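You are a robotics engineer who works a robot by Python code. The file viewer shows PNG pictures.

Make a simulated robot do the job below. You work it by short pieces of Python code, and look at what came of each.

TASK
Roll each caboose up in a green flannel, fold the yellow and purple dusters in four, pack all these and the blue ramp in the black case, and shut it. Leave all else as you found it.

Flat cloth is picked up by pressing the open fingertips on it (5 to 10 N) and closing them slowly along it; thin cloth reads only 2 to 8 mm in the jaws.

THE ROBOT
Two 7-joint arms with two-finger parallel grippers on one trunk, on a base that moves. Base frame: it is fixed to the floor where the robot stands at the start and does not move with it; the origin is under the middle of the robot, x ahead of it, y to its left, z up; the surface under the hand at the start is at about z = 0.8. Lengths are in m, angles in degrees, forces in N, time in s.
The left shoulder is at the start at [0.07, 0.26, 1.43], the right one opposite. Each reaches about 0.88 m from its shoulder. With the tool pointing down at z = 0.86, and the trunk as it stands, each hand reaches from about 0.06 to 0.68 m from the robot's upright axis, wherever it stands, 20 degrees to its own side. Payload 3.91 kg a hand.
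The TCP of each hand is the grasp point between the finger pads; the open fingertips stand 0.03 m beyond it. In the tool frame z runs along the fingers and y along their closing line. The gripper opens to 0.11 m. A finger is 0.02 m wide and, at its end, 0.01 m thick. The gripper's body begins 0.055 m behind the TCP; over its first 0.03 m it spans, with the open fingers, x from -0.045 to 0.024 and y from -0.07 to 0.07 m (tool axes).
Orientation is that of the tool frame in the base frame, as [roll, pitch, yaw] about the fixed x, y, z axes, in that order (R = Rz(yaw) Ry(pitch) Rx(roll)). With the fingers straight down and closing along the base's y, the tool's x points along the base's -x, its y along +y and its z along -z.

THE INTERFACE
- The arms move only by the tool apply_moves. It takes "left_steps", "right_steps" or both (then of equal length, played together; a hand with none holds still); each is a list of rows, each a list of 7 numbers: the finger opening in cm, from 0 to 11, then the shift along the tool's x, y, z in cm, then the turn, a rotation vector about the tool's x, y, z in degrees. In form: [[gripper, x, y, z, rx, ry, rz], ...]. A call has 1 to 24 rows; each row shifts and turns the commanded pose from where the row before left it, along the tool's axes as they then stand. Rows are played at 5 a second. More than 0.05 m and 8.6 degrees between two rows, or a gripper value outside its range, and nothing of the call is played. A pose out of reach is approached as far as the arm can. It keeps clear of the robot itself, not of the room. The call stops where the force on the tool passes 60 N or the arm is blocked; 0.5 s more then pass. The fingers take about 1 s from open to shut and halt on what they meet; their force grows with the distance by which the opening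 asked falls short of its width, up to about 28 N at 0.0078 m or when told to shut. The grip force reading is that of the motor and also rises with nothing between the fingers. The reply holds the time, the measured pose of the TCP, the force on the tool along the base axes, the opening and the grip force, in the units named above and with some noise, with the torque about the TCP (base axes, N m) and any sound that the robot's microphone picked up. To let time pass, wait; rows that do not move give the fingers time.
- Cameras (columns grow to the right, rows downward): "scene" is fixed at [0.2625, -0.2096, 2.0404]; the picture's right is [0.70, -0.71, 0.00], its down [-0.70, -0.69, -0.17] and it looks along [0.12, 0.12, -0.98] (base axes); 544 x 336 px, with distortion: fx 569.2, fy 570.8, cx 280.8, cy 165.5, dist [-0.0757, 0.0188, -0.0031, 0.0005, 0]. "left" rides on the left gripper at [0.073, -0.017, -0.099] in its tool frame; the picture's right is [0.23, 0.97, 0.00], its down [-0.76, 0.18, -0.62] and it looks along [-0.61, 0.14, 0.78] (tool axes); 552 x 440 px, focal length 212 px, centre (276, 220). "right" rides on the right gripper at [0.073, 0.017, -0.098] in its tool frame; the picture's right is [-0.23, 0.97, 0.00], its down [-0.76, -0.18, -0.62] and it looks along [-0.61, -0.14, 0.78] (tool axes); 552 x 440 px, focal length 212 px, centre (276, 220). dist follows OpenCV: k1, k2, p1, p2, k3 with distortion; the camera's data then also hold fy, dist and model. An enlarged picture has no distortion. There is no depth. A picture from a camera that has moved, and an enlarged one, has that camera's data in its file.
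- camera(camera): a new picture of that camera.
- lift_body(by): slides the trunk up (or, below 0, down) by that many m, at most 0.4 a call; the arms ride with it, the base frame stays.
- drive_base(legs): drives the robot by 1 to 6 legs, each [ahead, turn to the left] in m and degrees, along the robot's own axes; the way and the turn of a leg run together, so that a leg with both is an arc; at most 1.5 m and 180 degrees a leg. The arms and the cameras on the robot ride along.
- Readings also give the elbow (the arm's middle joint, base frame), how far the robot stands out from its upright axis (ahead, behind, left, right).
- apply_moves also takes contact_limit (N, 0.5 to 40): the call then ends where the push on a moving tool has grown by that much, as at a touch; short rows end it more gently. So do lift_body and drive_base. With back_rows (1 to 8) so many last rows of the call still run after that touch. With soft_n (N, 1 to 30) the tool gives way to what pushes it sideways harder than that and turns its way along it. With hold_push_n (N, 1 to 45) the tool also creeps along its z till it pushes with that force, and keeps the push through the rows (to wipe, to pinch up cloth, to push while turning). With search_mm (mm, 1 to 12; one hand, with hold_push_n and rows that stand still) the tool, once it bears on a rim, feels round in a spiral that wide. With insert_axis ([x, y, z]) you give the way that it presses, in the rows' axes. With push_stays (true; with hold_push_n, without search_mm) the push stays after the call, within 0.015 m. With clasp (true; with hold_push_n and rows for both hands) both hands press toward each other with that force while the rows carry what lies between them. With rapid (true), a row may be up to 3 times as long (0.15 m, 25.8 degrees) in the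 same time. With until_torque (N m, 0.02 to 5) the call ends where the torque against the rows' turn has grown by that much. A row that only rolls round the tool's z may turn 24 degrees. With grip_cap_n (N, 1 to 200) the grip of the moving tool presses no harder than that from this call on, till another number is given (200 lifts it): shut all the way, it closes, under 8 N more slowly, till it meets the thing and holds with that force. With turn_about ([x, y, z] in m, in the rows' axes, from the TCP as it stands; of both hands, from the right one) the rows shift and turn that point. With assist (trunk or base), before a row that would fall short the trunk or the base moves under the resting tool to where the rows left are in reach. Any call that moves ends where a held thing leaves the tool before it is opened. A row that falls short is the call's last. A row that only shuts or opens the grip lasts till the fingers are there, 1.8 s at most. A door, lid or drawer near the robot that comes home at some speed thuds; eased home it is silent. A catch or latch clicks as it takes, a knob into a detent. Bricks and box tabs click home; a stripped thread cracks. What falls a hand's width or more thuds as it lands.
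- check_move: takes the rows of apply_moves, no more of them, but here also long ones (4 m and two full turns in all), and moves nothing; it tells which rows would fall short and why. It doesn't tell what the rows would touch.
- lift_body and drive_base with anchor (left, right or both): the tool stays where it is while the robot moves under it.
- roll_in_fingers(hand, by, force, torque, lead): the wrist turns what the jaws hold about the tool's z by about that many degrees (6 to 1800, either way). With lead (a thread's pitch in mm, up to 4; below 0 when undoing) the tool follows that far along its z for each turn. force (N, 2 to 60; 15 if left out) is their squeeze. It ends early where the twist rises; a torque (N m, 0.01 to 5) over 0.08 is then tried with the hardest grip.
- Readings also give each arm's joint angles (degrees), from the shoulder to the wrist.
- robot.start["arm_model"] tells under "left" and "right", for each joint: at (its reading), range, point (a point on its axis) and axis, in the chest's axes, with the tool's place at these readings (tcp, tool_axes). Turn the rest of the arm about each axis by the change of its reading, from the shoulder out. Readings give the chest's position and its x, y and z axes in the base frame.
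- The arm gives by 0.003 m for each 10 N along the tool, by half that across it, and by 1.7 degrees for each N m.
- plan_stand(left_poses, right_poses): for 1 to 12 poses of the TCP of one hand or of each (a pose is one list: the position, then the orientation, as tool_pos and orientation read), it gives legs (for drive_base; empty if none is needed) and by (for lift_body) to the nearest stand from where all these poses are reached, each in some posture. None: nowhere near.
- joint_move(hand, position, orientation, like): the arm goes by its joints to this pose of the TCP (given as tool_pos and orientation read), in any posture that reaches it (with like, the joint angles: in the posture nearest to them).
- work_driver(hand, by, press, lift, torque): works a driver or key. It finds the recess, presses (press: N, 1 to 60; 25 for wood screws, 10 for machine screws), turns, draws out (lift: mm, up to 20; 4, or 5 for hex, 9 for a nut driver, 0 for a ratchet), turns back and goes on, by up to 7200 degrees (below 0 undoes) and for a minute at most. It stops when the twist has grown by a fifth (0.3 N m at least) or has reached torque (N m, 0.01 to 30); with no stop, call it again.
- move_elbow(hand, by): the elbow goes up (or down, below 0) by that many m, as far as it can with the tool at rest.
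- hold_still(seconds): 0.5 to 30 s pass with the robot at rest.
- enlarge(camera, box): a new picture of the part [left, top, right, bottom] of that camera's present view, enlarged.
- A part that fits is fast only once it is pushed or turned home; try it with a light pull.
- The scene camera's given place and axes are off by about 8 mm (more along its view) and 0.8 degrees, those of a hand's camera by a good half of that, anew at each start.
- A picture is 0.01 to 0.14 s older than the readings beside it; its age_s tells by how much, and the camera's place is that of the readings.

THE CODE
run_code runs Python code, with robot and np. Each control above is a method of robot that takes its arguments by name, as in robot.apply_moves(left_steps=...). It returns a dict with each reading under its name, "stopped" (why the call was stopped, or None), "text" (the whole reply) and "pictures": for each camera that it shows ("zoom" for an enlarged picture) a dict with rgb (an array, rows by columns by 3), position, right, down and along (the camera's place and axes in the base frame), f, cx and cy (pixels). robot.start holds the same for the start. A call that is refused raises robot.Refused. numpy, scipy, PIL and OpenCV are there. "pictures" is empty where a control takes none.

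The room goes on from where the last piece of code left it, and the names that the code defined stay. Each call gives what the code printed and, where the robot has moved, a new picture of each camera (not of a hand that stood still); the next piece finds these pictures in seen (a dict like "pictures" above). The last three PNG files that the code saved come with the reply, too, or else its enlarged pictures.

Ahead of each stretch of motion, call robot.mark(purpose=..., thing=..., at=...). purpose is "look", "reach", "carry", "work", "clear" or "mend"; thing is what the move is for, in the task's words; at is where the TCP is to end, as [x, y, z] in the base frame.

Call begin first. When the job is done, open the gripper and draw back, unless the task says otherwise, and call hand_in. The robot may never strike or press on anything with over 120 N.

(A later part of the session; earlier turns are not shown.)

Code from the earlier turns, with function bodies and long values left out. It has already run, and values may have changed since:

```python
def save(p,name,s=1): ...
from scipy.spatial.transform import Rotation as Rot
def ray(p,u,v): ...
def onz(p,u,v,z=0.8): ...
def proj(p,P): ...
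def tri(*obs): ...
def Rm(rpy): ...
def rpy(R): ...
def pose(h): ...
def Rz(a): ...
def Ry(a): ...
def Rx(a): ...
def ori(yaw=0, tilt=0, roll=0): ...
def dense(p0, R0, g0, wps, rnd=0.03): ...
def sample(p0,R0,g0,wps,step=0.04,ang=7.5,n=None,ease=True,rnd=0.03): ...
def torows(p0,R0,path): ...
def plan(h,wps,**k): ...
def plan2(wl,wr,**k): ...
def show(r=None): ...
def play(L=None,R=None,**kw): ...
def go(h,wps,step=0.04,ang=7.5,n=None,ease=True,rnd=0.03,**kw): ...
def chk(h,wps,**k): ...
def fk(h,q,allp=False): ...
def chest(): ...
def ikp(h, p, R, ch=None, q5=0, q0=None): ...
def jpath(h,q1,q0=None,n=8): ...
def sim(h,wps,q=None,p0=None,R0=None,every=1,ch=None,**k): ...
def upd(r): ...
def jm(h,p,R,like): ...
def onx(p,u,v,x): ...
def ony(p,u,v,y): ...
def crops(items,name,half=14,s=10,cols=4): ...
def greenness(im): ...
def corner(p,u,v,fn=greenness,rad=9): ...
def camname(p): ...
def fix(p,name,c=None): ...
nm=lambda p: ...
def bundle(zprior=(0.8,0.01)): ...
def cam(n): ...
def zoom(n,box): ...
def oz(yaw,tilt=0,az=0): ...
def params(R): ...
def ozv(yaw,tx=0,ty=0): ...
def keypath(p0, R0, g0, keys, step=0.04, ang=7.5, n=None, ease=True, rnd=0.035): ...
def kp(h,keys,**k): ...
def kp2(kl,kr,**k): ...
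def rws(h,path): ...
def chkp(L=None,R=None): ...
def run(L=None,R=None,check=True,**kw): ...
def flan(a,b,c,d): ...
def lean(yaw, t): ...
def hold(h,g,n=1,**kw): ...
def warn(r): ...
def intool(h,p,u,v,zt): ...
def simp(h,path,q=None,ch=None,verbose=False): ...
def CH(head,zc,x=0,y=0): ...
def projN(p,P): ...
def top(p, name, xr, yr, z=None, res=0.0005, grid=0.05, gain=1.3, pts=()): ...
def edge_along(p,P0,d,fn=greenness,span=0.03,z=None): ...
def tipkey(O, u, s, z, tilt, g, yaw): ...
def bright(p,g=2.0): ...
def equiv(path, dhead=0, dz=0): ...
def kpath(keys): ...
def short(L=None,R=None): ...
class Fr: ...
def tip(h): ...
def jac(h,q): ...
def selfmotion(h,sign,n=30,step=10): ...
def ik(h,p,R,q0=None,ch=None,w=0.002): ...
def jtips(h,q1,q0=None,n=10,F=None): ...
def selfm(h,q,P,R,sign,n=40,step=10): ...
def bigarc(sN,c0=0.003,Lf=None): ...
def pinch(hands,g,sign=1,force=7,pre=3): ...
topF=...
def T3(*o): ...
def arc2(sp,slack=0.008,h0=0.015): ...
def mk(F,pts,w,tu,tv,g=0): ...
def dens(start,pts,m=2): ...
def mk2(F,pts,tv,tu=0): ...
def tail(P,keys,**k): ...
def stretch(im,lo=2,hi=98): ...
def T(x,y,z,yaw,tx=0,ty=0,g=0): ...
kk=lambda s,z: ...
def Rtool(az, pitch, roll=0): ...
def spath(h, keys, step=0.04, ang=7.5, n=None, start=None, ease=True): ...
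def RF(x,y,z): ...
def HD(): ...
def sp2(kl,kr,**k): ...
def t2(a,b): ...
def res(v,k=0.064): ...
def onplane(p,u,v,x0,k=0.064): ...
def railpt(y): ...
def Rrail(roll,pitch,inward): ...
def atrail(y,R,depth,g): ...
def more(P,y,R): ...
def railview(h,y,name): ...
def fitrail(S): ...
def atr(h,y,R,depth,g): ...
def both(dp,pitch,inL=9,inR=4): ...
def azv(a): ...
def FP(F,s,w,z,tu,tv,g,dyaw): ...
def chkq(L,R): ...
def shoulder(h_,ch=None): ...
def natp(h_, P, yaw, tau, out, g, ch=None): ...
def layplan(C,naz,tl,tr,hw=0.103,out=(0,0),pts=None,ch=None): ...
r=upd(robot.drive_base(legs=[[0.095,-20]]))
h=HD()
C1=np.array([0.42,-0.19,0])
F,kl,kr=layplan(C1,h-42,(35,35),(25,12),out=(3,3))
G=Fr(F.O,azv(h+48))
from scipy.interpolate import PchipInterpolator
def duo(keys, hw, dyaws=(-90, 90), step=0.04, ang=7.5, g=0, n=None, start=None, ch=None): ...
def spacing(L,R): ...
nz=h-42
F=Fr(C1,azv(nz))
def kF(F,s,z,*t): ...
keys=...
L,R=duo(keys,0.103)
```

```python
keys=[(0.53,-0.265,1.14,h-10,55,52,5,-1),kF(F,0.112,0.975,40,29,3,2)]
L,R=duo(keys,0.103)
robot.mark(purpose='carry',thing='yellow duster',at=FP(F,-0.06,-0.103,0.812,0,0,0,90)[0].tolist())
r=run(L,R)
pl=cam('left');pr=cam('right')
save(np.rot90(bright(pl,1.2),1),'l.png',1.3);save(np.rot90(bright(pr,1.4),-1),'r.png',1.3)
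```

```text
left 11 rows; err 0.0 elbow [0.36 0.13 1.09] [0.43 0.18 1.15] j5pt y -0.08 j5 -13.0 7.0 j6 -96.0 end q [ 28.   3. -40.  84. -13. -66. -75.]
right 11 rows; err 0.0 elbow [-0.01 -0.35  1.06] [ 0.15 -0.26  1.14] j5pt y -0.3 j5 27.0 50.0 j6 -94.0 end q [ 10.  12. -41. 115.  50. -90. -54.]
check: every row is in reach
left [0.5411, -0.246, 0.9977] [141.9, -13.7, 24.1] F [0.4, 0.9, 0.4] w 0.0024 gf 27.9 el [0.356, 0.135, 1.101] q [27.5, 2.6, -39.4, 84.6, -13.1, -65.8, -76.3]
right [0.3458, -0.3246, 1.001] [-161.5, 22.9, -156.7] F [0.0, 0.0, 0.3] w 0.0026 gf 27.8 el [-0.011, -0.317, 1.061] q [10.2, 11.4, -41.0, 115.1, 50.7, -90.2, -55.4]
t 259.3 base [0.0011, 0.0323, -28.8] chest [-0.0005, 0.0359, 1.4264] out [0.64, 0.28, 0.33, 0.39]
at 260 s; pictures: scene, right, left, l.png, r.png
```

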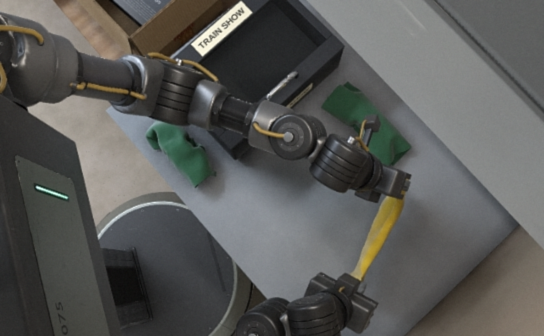

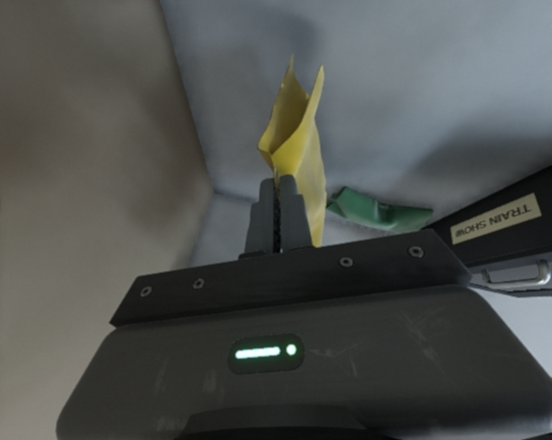

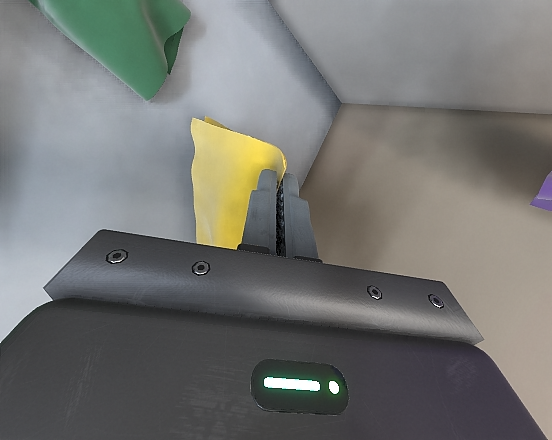

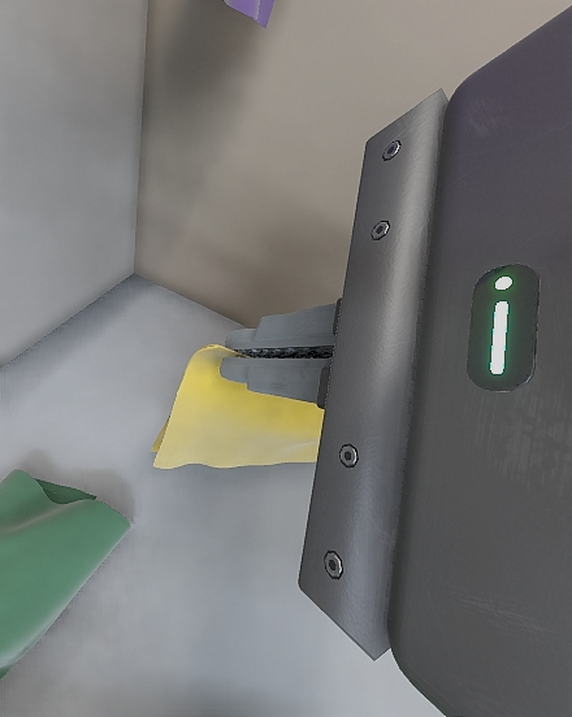

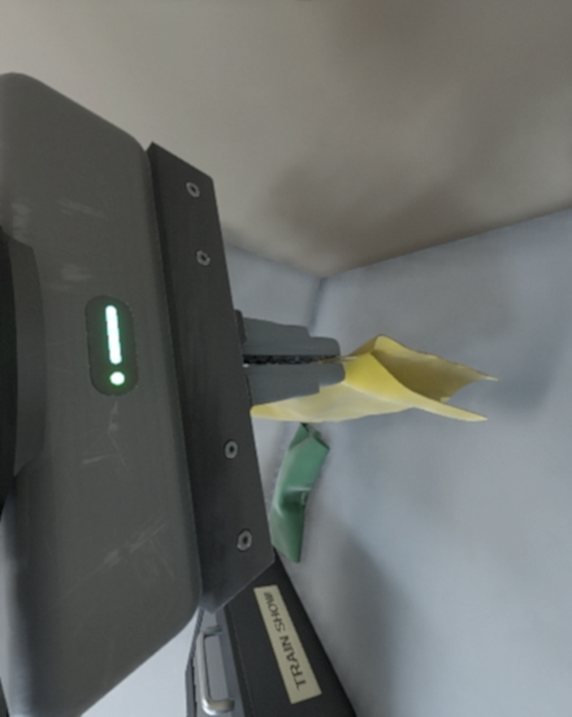

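```python
keys=[kF(F,0.095,0.94,38,16,3,3),kF(F,0.035,0.885,35,11,3,4),kF(F,-0.035,0.828,35,9,3,5),kF(F,-0.06,0.812,35,8,3,5)]
L,R=duo(keys,0.103,step=0.026,ang=6)
r=run(L,R)
z=zoom('scene',[230,130,430,330])
top(z,'t1.png',(0.22,0.64),(-0.40,0.02),z=0.801,res=0.0006,grid=0.05,gain=1.2)
pl=cam('left');pr=cam('right')
save(bright(pl,1.2),'l.png',1.3);save(bright(pr,1.4),'r.png',1.3)
```

```text
left 11 rows; err 0.0 elbow [0.32 0.14 1.07] [0.36 0.27 1.1 ] j5pt y -0.08 j5 -13.0 4.0 j6 -65.0 end q [ 12.  19. -52.  87.   4. -52. -79.]
right 11 rows; err 0.0 elbow [-0.01 -0.33  1.05] [ 0.02 -0.21  1.07] j5pt y -0.26 j5 49.0 50.0 j6 -100.0 end q [  3.  -1. -52.  89.  49. -83. -45.]
check: every row is in reach
left [0.4845, -0.0886, 0.8369] [148.5, -16.0, 24.2] F [0.4, 0.3, 0.4] w 0.0024 gf 27.9 el [0.319, 0.272, 1.074] q [12.6, 19.1, -53.0, 86.8, 3.5, -52.8, -77.7]
right [0.2991, -0.1658, 0.8418] [-173.4, 6.8, -160.2] F [-0.2, 0.0, 0.7] w 0.0026 gf 27.9 el [-0.013, -0.219, 1.05] q [3.4, -0.9, -53.1, 88.9, 47.2, -83.2, -42.1]
t 263.1 base [0.0011, 0.0323, -28.8] chest [-0.0007, 0.0356, 1.4263] out [0.51, 0.28, 0.44, 0.33]
at 263 s; pictures: scene, right, left, t1.png, l.png, r.png
```

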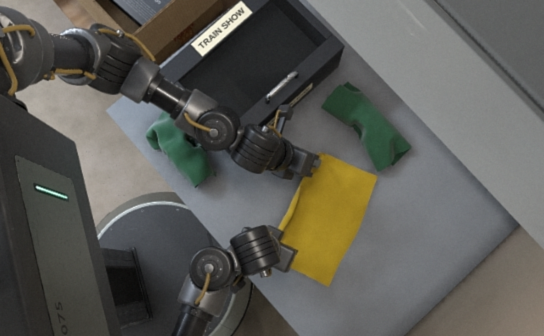

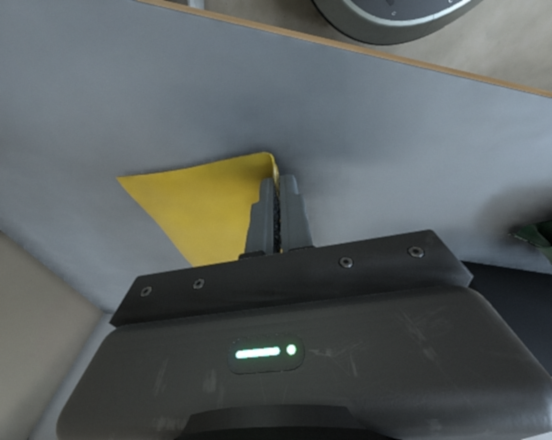

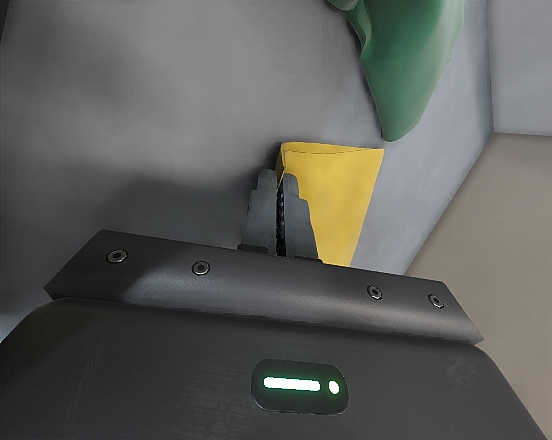

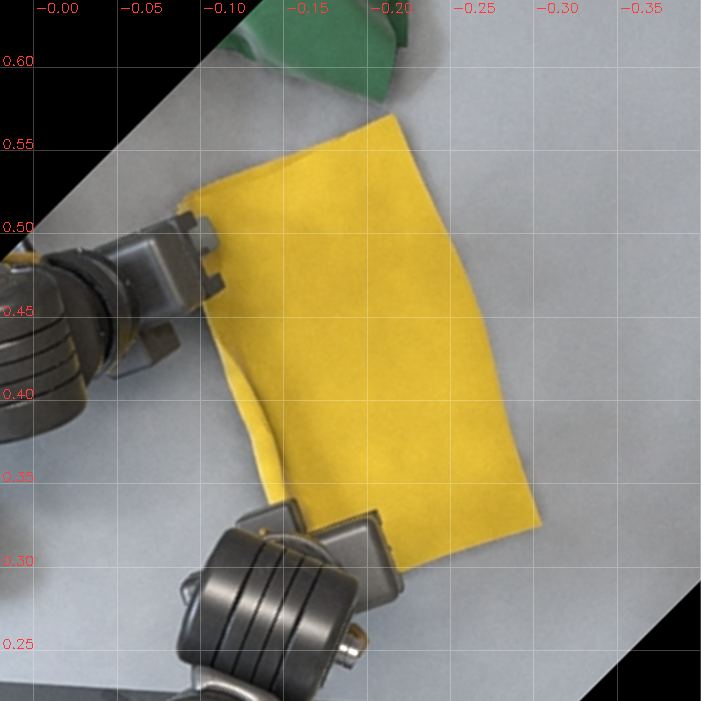

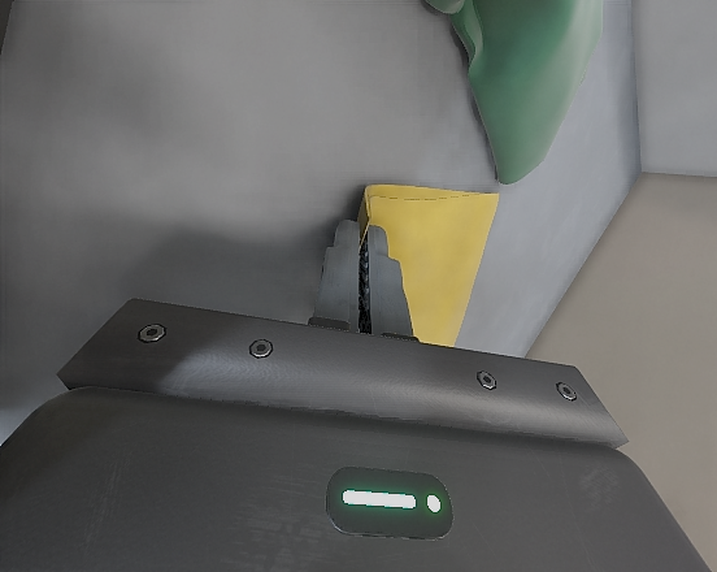

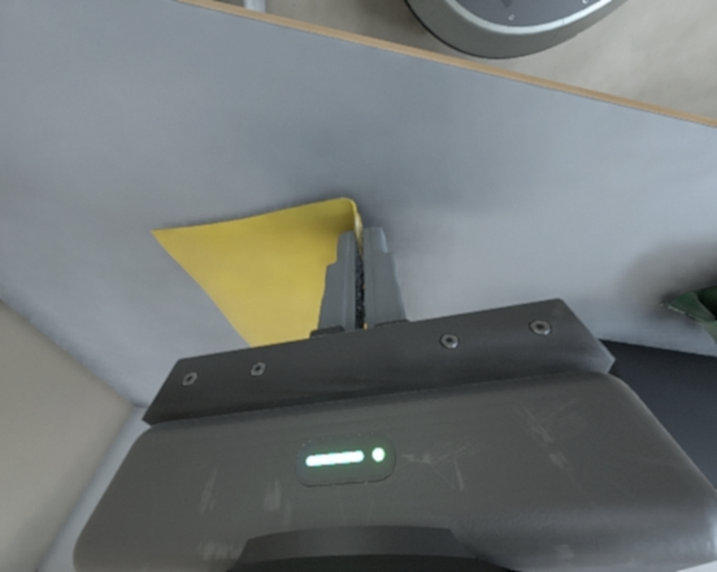

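```python
def shifted(h_,offs,F):
    p,R=pose(h_);u=azv(F.az);return [(p+ds*u+[0,0,dz],R,g) for ds,dz,g in offs]
L=shifted('left',[(0,0,1.0),(0,0.001,1.6),(-0.006,0.001,1.8),(-0.016,0.002,1.8),(-0.028,0.006,2.0),(-0.036,0.02,2.4)],F)
R=shifted('right',[(0,-0.001,1.0),(0,-0.003,1.6),(-0.006,-0.004,1.8),(-0.016,-0.004,1.8),(-0.028,-0.002,2.0),(-0.036,0.014,2.4)],F)
G=Fr(F.P(0.005,0.003),azv(F.az+90))
mid=Fr(F.P(-0.035,0.0),azv(F.az+45))
kl=[natp('left',mid.P(0,0.09,0.868),mid.az-90,14,2,3.2),FP(G,0,0.055,0.85,0,0,3.2,-90)]
kr=[natp('right',mid.P(0,-0.085,0.868),mid.az+90,3,3,3.2),FP(G,0,-0.055,0.85,0,0,3.2,90)]
n=max(len(spath(None,kl,start=L[-1])),len(spath(None,kr,start=R[-1])))
L+=spath(None,kl,start=L[-1],n=n);R+=spath(None,kr,start=R[-1],n=n)
simp('left',L);simp('right',R);print(chkq(L,R));print(spacing(L,R))
```

```text
left 21 rows; err 0.0 elbow [0.23 0.12 1.05] [0.32 0.31 1.08] j5pt y -0.09 j5 -4.0 21.0 j6 -97.0 end q [ 13.  -7. -36.  81.  21. -96. -27.]
right 21 rows; err 0.0 elbow [-0.01 -0.25  1.05] [ 0.13 -0.21  1.1 ] j5pt y -0.24 j5 3.0 54.0 j6 -97.0 end q [  24.  -12.  -24.   63.    3.  -90. -114.]
right hand would fall short: row 17, 18, 19, 20, 21 (row 17: the arm would meet the robot's body; short by 0.003 m and 2.0 degrees; another posture of the arm reaches the last pose; with assist the robot looks for a place from which the rows are in reach)
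[0.205, 0.205, 0.205, 0.205, 0.205, 0.205, 0.201, 0.195, 0.191, 0.189, 0.186, 0.183, 0.179, 0.172, 0.164, 0.155, 0.145, 0.134, 0.123, 0.114, 0.11]
at 263 s; pictures: scene
```

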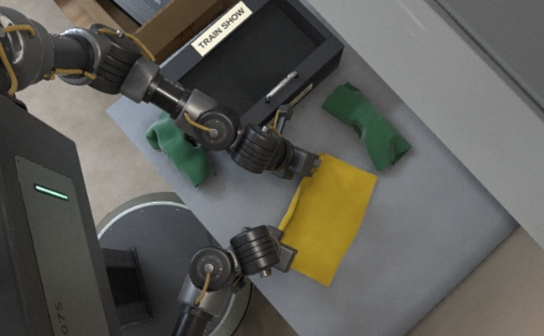

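```python
L=L[:6];R=R[:6]
kl=[natp('left',mid.P(0,0.09,0.868),mid.az-90,14,2,3.2),FP(G,0,0.055,0.845,0,1,3.2,-90)]
kr=[natp('right',mid.P(0,-0.095,0.868),mid.az+90,3,6,3.2),FP(G,0,-0.055,0.845,0,-4,3.2,90)]
n=max(len(spath(None,kl,start=L[-1])),len(spath(None,kr,start=R[-1])))
L+=spath(None,kl,start=L[-1],n=n);R+=spath(None,kr,start=R[-1],n=n)
simp('left',L);simp('right',R);print(chkq(L+[FP(G,0,0.055,0.802,0,1,3.2,-90)],R+[FP(G,0,-0.055,0.802,0,-4,3.2,90)]))
```

```text
left 21 rows; err 0.0 elbow [0.23 0.12 1.05] [0.32 0.31 1.08] j5pt y -0.09 j5 -4.0 21.0 j6 -96.0 end q [ 14.  -7. -36.  80.  21. -96. -27.]
right 21 rows; err 0.0 elbow [-0.01 -0.26  1.05] [ 0.13 -0.21  1.1 ] j5pt y -0.23 j5 4.0 54.0 j6 -98.0 end q [  24.  -10.  -30.   64.    4.  -88. -111.]
every row is in reach
at 263 s; pictures: scene
```

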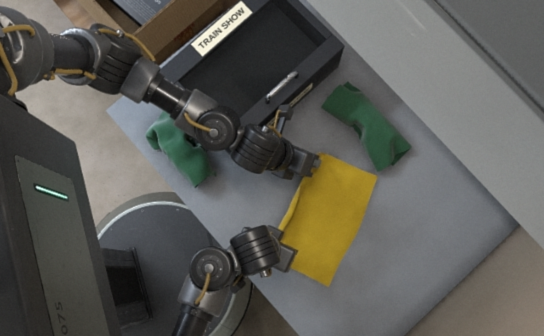

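```python
robot.mark(purpose='clear',thing='yellow duster',at=R[5][0].tolist())
r=play(L=rws('left',L)[:6],R=rws('right',R)[:6]) if False else None
robot.mark(purpose='reach',thing='yellow duster',at=FP(G,0,-0.055,0.802,0,-4,3.2,90)[0].tolist())
r=run(L,R,check=False)
pl=cam('left');pr=cam('right');z=zoom('scene',[230,130,430,330])
a=topF(pl,G,(-0.16,0.16),(-0.12,0.12),0.802,res=0.0006,gain=1.0)
b=topF(pr,G,(-0.16,0.16),(-0.12,0.12),0.802,res=0.0006,gain=1.3)
c=topF(z,G,(-0.16,0.16),(-0.12,0.12),0.802,res=0.0006,gain=1.2)
save(np.hstack([a,b,c]),'a.png')
```

```text
left [0.4059, -0.1421, 0.8752] [179.7, -0.7, 109.5] F [0.2, 0.2, 0.4] w 0.0307 gf 0.0 el [0.252, 0.122, 1.068] q [13.4, -6.9, -35.6, 80.2, 18.5, -96.1, -24.3]
right [0.4417, -0.2449, 0.8747] [-179.8, -3.8, -70.8] F [-0.2, 0.1, 0.3] w 0.0317 gf 0.1 el [0.128, -0.239, 1.098] q [23.8, -10.0, -29.5, 63.8, 3.3, -88.1, -110.2]
t 268.1 base [0.0011, 0.0323, -28.8] chest [-0.001, 0.0358, 1.4258] out [0.58, 0.28, 0.32, 0.33]
at 268 s; pictures: scene, right, left, a.png
```

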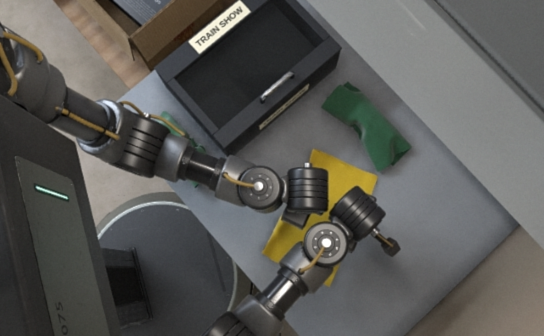

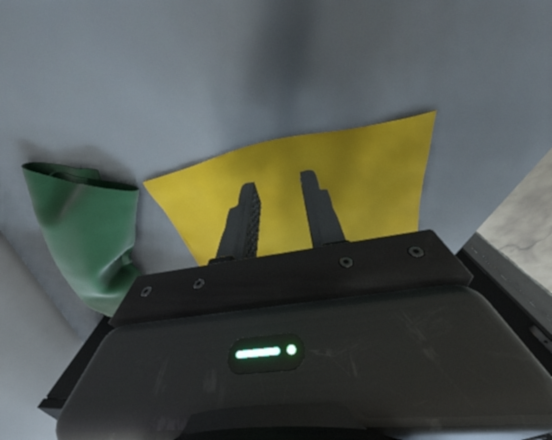

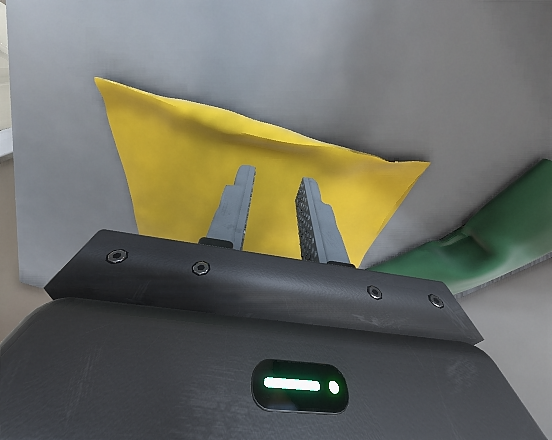

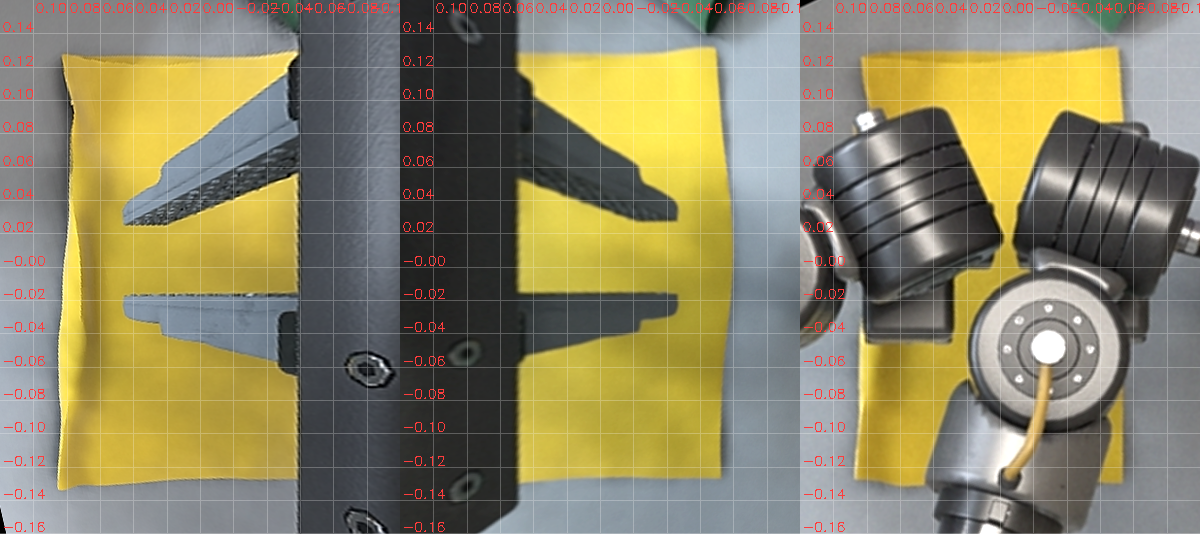

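```python
L,R=sp2([FP(G,0,0.057,0.8075,0,1,3.2,-90)],[FP(G,0,-0.054,0.807,0,-3,3.2,90)],step=0.018)
r=run(L,R)
robot.mark(purpose='work',thing='yellow duster',at=pose('right')[0].tolist())
r=pinch(('left','right'),3.2,0)
print(G.loc(tip('left')),G.loc(tip('right')))
zl=zoom('left',[120,60,440,260]);zr=zoom('right',[120,80,440,260])
save(bright(zl,1.1),'l.png',1.6);save(bright(zr,1.5),'r.png',1.6)
```

```text
left 4 rows; err 0.0 elbow [0.24 0.12 1.07] [0.25 0.12 1.07] j5pt y -0.09 j5 17.0 18.0 j6 -95.0 end q [ 13.  -9. -33.  73.  17. -89. -26.]
right 4 rows; err 0.0 elbow [ 0.13 -0.24  1.1 ] [ 0.14 -0.23  1.1 ] j5pt y -0.23 j5 3.0 3.0 j6 -87.0 end q [  25.  -11.  -28.   54.    3.  -80. -111.]
check: every row is in reach
left [0.4057, -0.1399, 0.836] [-180.0, -1.2, 109.4] F [0.4, 0.6, -0.2] w 0.0307 gf 0.1 el [0.251, 0.122, 1.069] q [12.9, -7.3, -30.2, 73.0, -0.5, -89.1, -10.5]
right [0.442, -0.2433, 0.8367] [179.9, -3.3, -70.3] F [-0.2, 0.0, 0.2] w 0.0317 gf 0.0 el [0.138, -0.244, 1.105] q [25.8, -10.0, -29.0, 53.9, -5.9, -80.2, -102.1]
t 269.9 base [0.0011, 0.0323, -28.8] chest [-0.0006, 0.0356, 1.4263] out [0.58, 0.28, 0.32, 0.33]
left [0.4059, -0.1404, 0.832] [180.0, -0.9, 109.3] F [1.1, -0.7, 5.6] w 0.0024 gf 4.7 el [0.251, 0.121, 1.069] q [13.1, -7.5, -29.9, 71.9, -0.7, -87.9, -10.7]
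right [0.4426, -0.243, 0.8321] [-179.7, -3.2, -70.2] F [-0.2, 0.4, 7.5] w 0.0022 gf 28.1 el [0.14, -0.244, 1.107] q [26.2, -10.2, -28.7, 52.2, -6.2, -78.6, -102.1]
t 277.8 base [0.0011, 0.0323, -28.7] chest [-0.0018, 0.0364, 1.4264] out [0.58, 0.28, 0.32, 0.33]
[0.0002 0.0569 0.802 ] [ 0.0008 -0.0542  0.8021]
at 278 s; pictures: scene, right, left, l.png, r.png
```

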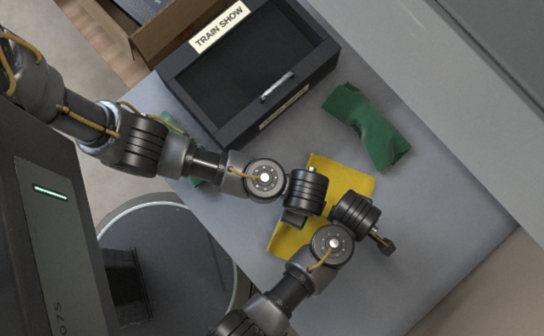

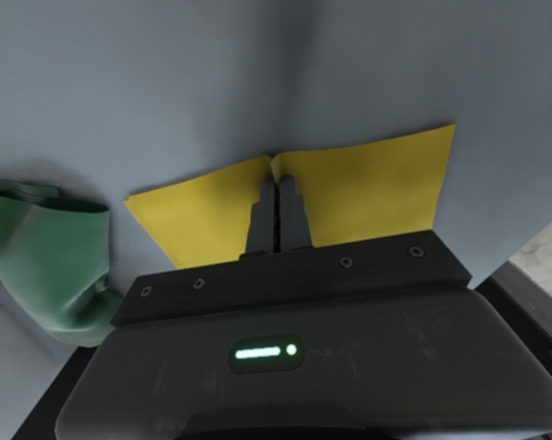

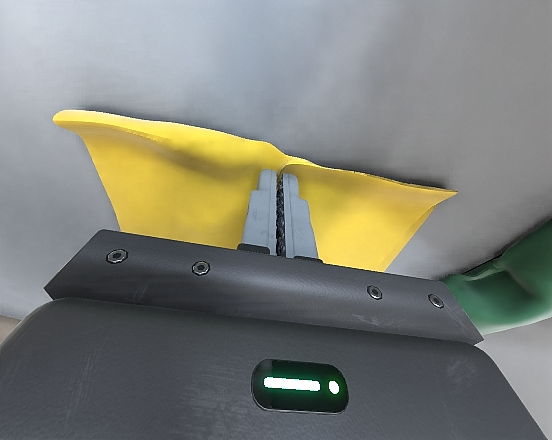

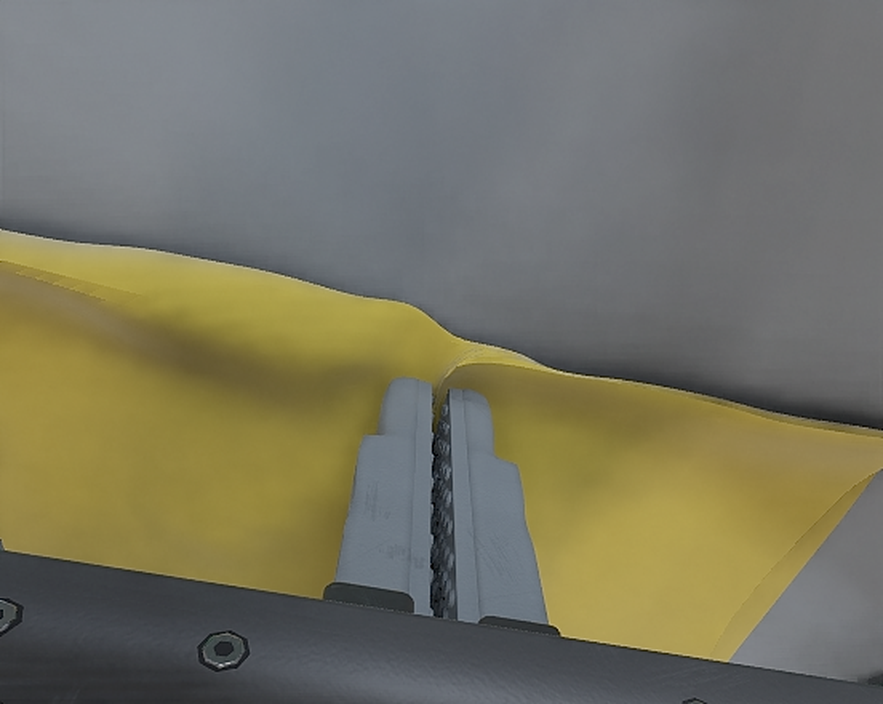

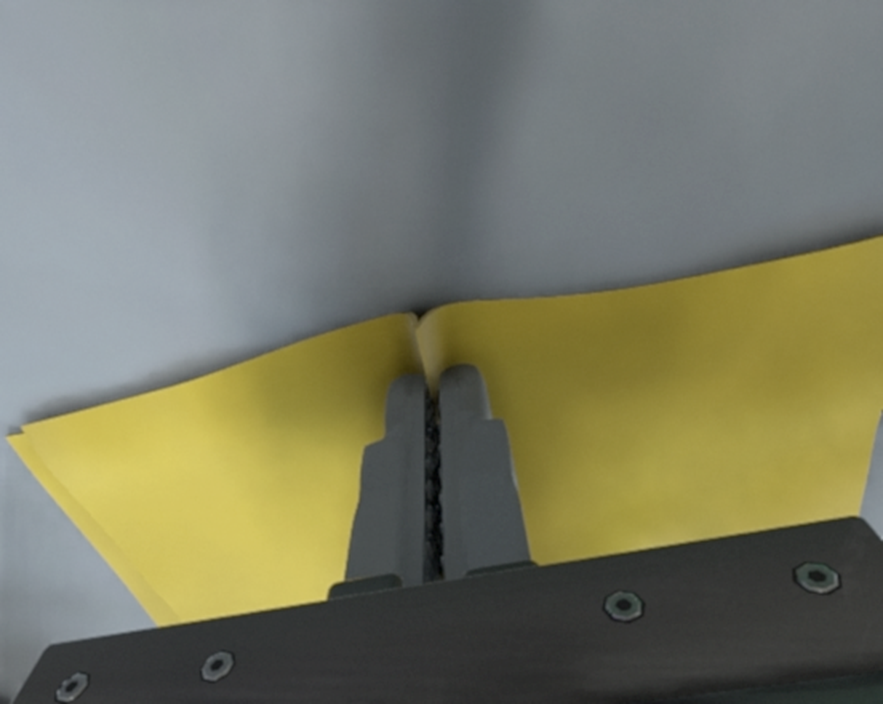

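```python
pl=cam('left');pr=cam('right');z=zoom('scene',[240,140,400,300])
a=topF(pl,G,(-0.15,0.15),(-0.10,0.10),0.802,res=0.0005,gain=1.0)
b=topF(pr,G,(-0.15,0.15),(-0.10,0.10),0.802,res=0.0005,gain=1.3)
c=topF(z,G,(-0.15,0.15),(-0.10,0.10),0.802,res=0.0005,gain=1.2)
save(np.hstack([a,b,c]),'a.png')
zr=zoom('right',[245,140,310,192]);save(bright(zr,1.6),'r.png',1.5)
print(r['text'][:900])
```

```text
clock: 277.8
left_tool_pos: [0.4059, -0.1404, 0.832]
left_orientation: [180.0, -0.9, 109.3]
left_contact_force: [1.1, -0.7, 5.6]
left_mean force: [0.82, 0.11, 6.41]
left_moment: [-0.12, 0.1, 0.02]
left_width: 0.0024
left_gripper_force: 4.7
left_joint angles: [13.1, -7.5, -29.9, 71.9, -0.7, -87.9, -10.7]
left_elbow: [0.251, 0.121, 1.069]
right_tool_pos: [0.4426, -0.243, 0.8321]
right_orientation: [-179.7, -3.2, -70.2]
right_contact_force: [-0.2, 0.4, 7.5]
right_mean force: [-0.47, 0.24, 6.54]
right_moment: [0.03, 0.05, -0.01]
right_width: 0.0022
right_gripper_force: 28.1
right_joint angles: [26.2, -10.2, -28.7, 52.2, -6.2, -78.6, -102.1]
right_elbow: [0.14, -0.244, 1.107]
left joints allow a turn about the tool's z of: [170.0, -10.0]
right joints allow a turn about the tool's z of: [0.0, -170.0]
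trunk travel left (down, up): [-0.936, 0.004]
robot x, y, heading: [0.0011, 0.0323, -28.7]
sta
at 278 s; pictures: a.png, r.png
```

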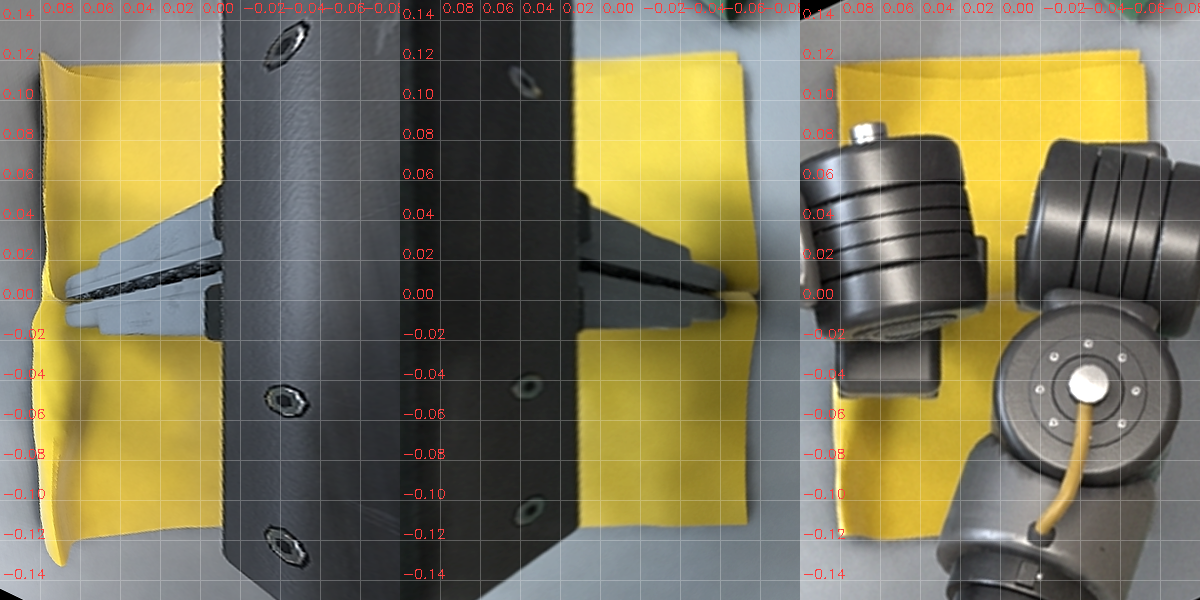

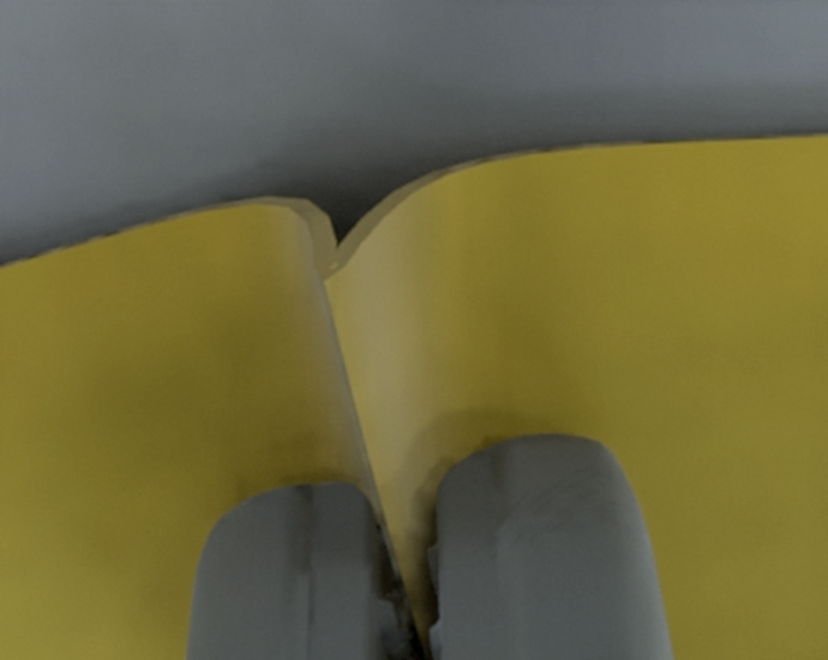

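```python
robot.mark(purpose='work',thing='yellow duster',at=(pose('right')[0]+[0,0,0.14]).tolist())
def upby(h_,dzs,g=0):
    p,R=pose(h_);return [(p+[0,0,dz],R,g) for dz in dzs]
r=run(upby('left',[0.002,0.008,0.02,0.034,0.042]),upby('right',[0.002,0.008,0.02,0.034,0.042]))
pl=cam('left');pr=cam('right');z=zoom('scene',[240,140,400,300])
save(bright(z,1.3),'s.png',1.3)
zl=zoom('left',[120,60,440,260]);zr=zoom('right',[120,80,440,260])
save(bright(zl,1.1),'l.png',1.6);save(bright(zr,1.5),'r.png',1.6)
```

```text
left 5 rows; err 0.0 elbow [0.25 0.12 1.07] [0.25 0.12 1.07] j5pt y -0.08 j5 -1.0 -1.0 j6 -96.0 end q [ 13.  -7. -30.  80.  -1. -96. -11.]
right 5 rows; err 0.0 elbow [ 0.13 -0.24  1.1 ] [ 0.14 -0.24  1.11] j5pt y -0.24 j5 -7.0 -6.0 j6 -88.0 end q [  24.  -10.  -27.   63.   -7.  -88. -102.]
check: every row is in reach
left [0.4063, -0.1399, 0.8707] [-179.9, -1.2, 109.3] F [0.9, -0.1, -0.3] w 0.0022 gf 4.3 el [0.249, 0.124, 1.068] q [12.5, -7.3, -29.7, 80.0, -0.9, -95.6, -10.7]
right [0.4424, -0.2434, 0.8712] [-179.9, -3.1, -70.3] F [-0.6, 0.5, 0.3] w 0.0022 gf 27.5 el [0.131, -0.244, 1.101] q [24.5, -9.6, -27.6, 62.5, -7.8, -87.3, -101.6]
t 279.3 base [0.0011, 0.0323, -28.8] chest [-0.0007, 0.0355, 1.4263] out [0.58, 0.28, 0.32, 0.33]
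at 279 s; pictures: scene, right, left, s.png, l.png, r.png
```

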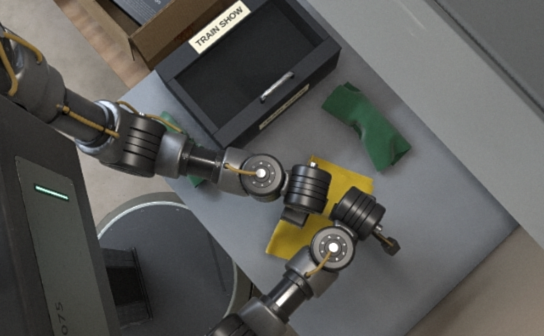

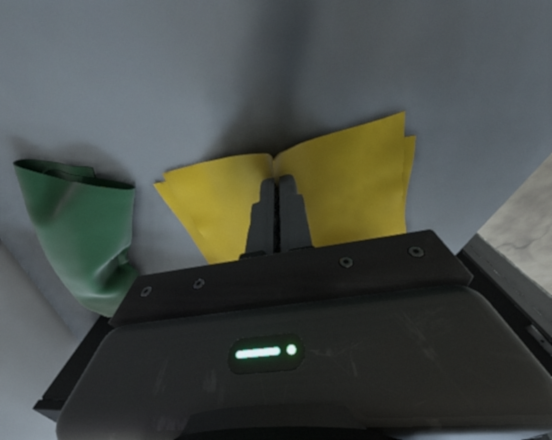

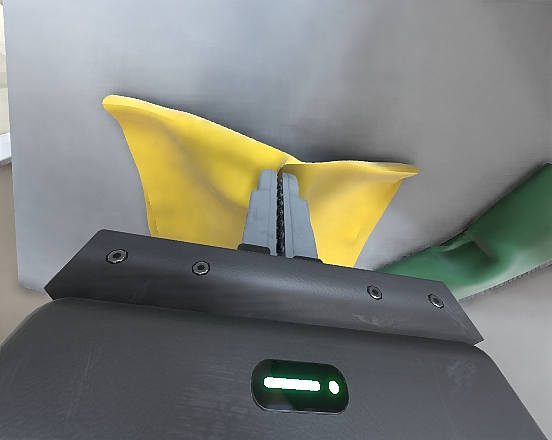

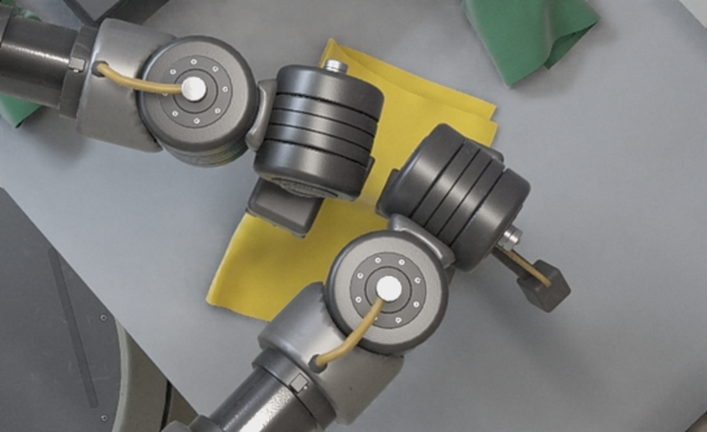

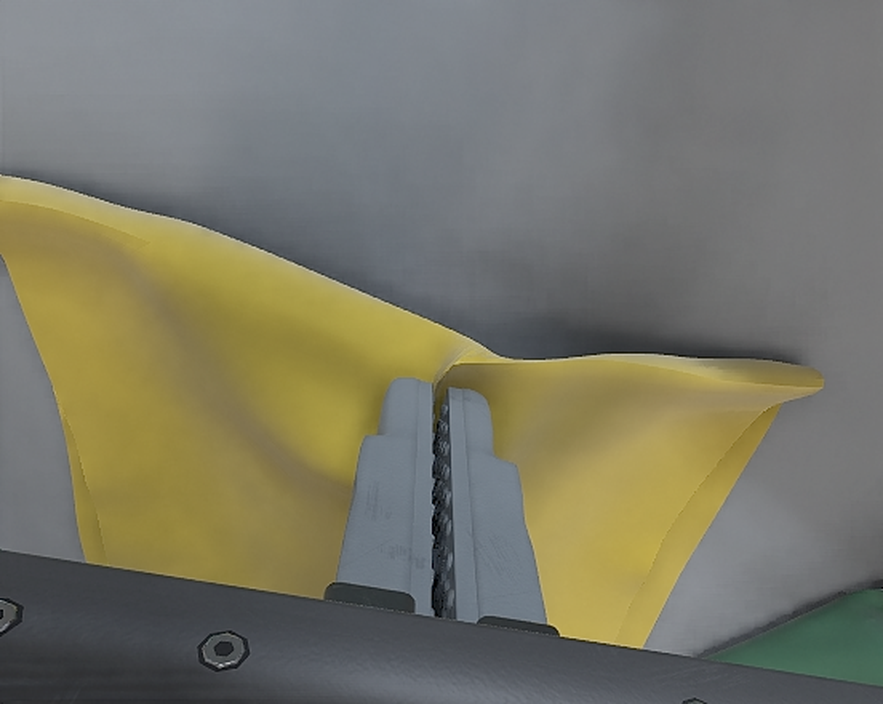

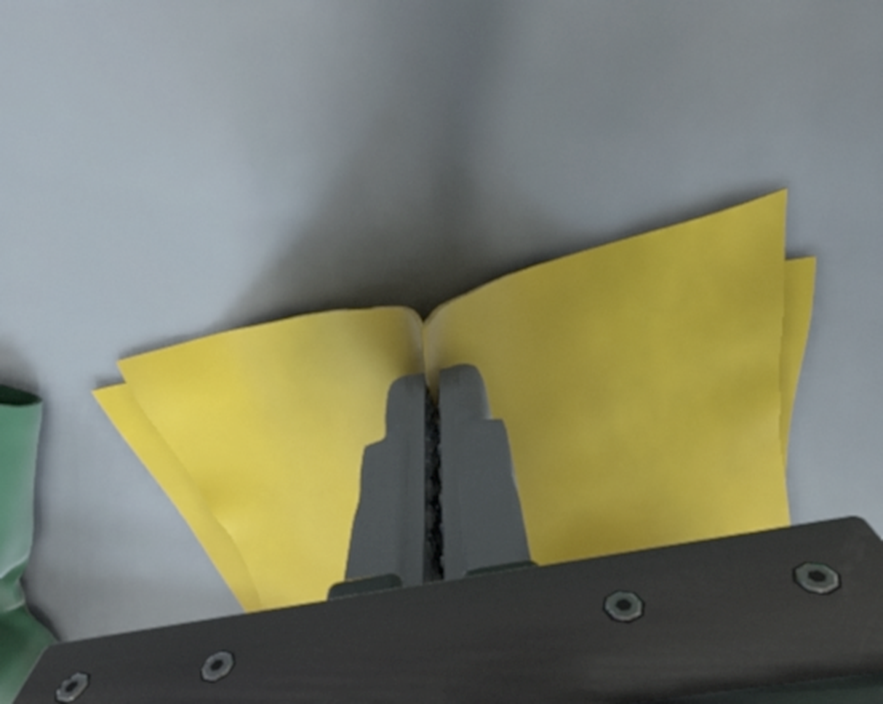

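```python
for nm,(u,v) in dict(topL=(118,360),botL=(92,389),topR=(787,189),botR=(816,257)).items():
    print(nm,G.loc(onz(zr,u/1.6,v/1.6,0.802)).round(3))
a=topF(pl,G,(-0.15,0.15),(-0.10,0.12),0.802,res=0.0005,gain=1.0)
b=topF(pr,G,(-0.15,0.15),(-0.10,0.12),0.802,res=0.0005,gain=1.3)
c=topF(z,G,(-0.15,0.15),(-0.10,0.12),0.802,res=0.0005,gain=1.2)
save(np.hstack([a,b,c]),'a.png')
```

```text
topL [ 0.106 -0.071  0.802]
botL [ 0.121 -0.063  0.802]
topR [-0.101 -0.077  0.802]
botR [-0.111 -0.056  0.802]
at 279 s; pictures: a.png
```

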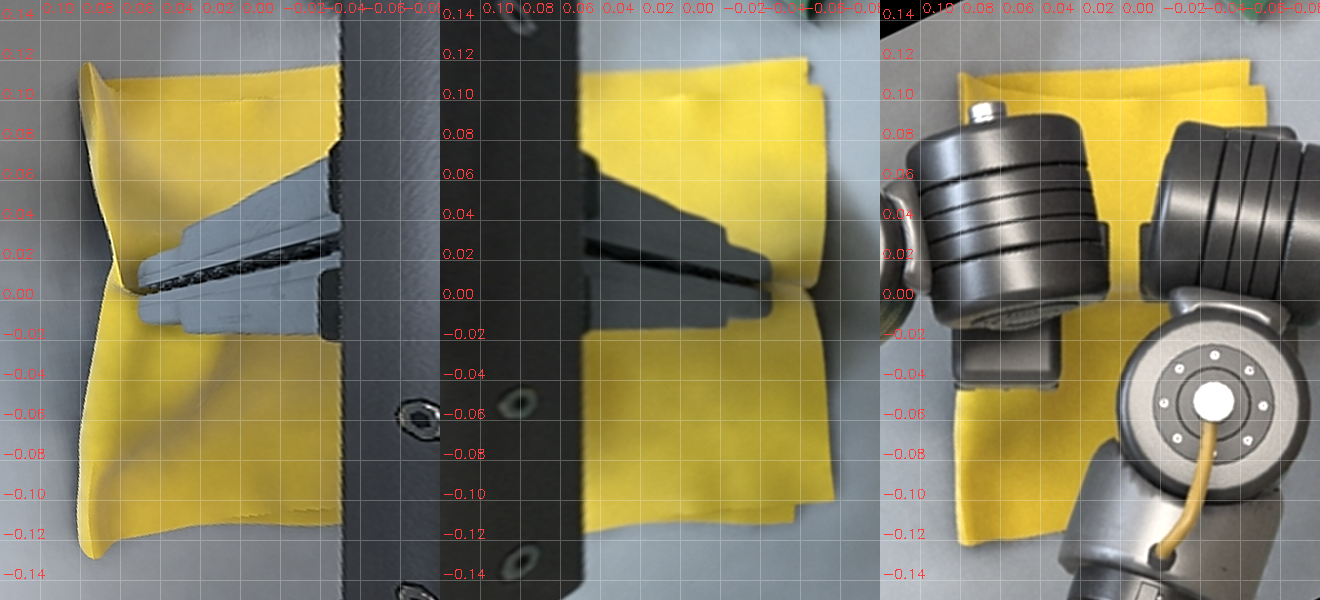

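```python
robot.mark(purpose='mend',thing='yellow duster',at=FP(G,0.001,-0.044,0.803,0,-3,0,90)[0].tolist())
seq=[(0.002,0.834,0),(0.005,0.824,0),(0.008,0.813,0),(0.010,0.806,0),(0.010,0.8035,0)]
L=[FP(G,0.001,0.057+dw,z_,0,1,g,-90) for dw,z_,g in seq];R=[FP(G,0.001,-0.054+dw,z_,0,-3,g,90) for dw,z_,g in seq]
r=run(L,R)
pl=cam('left');pr=cam('right');z=zoom('scene',[240,140,400,300])
def three(G,sr=(-0.15,0.15),wr=(-0.10,0.12),zz=0.802,box=[240,140,400,300],res=0.0005):
    global pl,pr,z
    pl=cam('left');pr=cam('right');z=zoom('scene',box)
    save(np.hstack([topF(p,G,sr,wr,zz,res=res,gain=g) for p,g in((pl,1.0),(pr,1.3),(z,1.2))]),'a.png')
three(G)
```

```text
left 5 rows; err 0.0 elbow [0.25 0.13 1.07] [0.25 0.13 1.07] j5pt y -0.07 j5 -1.0 -1.0 j6 -94.0 end q [ 12.  -7. -30.  75.  -1. -89. -11.]
right 5 rows; err 0.0 elbow [ 0.13 -0.24  1.1 ] [ 0.14 -0.24  1.1 ] j5pt y -0.24 j5 -7.0 -6.0 j6 -86.0 end q [  25.  -10.  -30.   54.   -6.  -80. -101.]
check: every row is in reach
left [0.4029, -0.1311, 0.8332] [-179.9, -1.2, 109.3] F [0.5, 0.2, 0.4] w 0.0022 gf 3.3 el [0.246, 0.13, 1.065] q [11.7, -6.6, -29.7, 74.6, -1.1, -89.1, -10.7]
right [0.4398, -0.2337, 0.8339] [-179.9, -3.1, -70.7] F [-0.3, 0.3, 0.2] w 0.0022 gf 28.2 el [0.136, -0.241, 1.104] q [25.3, -10.3, -29.9, 54.0, -6.8, -79.8, -100.0]
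t 280.8 base [0.0011, 0.0323, -28.8] chest [-0.0005, 0.0354, 1.4263] out [0.58, 0.28, 0.32, 0.33]
at 281 s; pictures: scene, right, left, a.png
```

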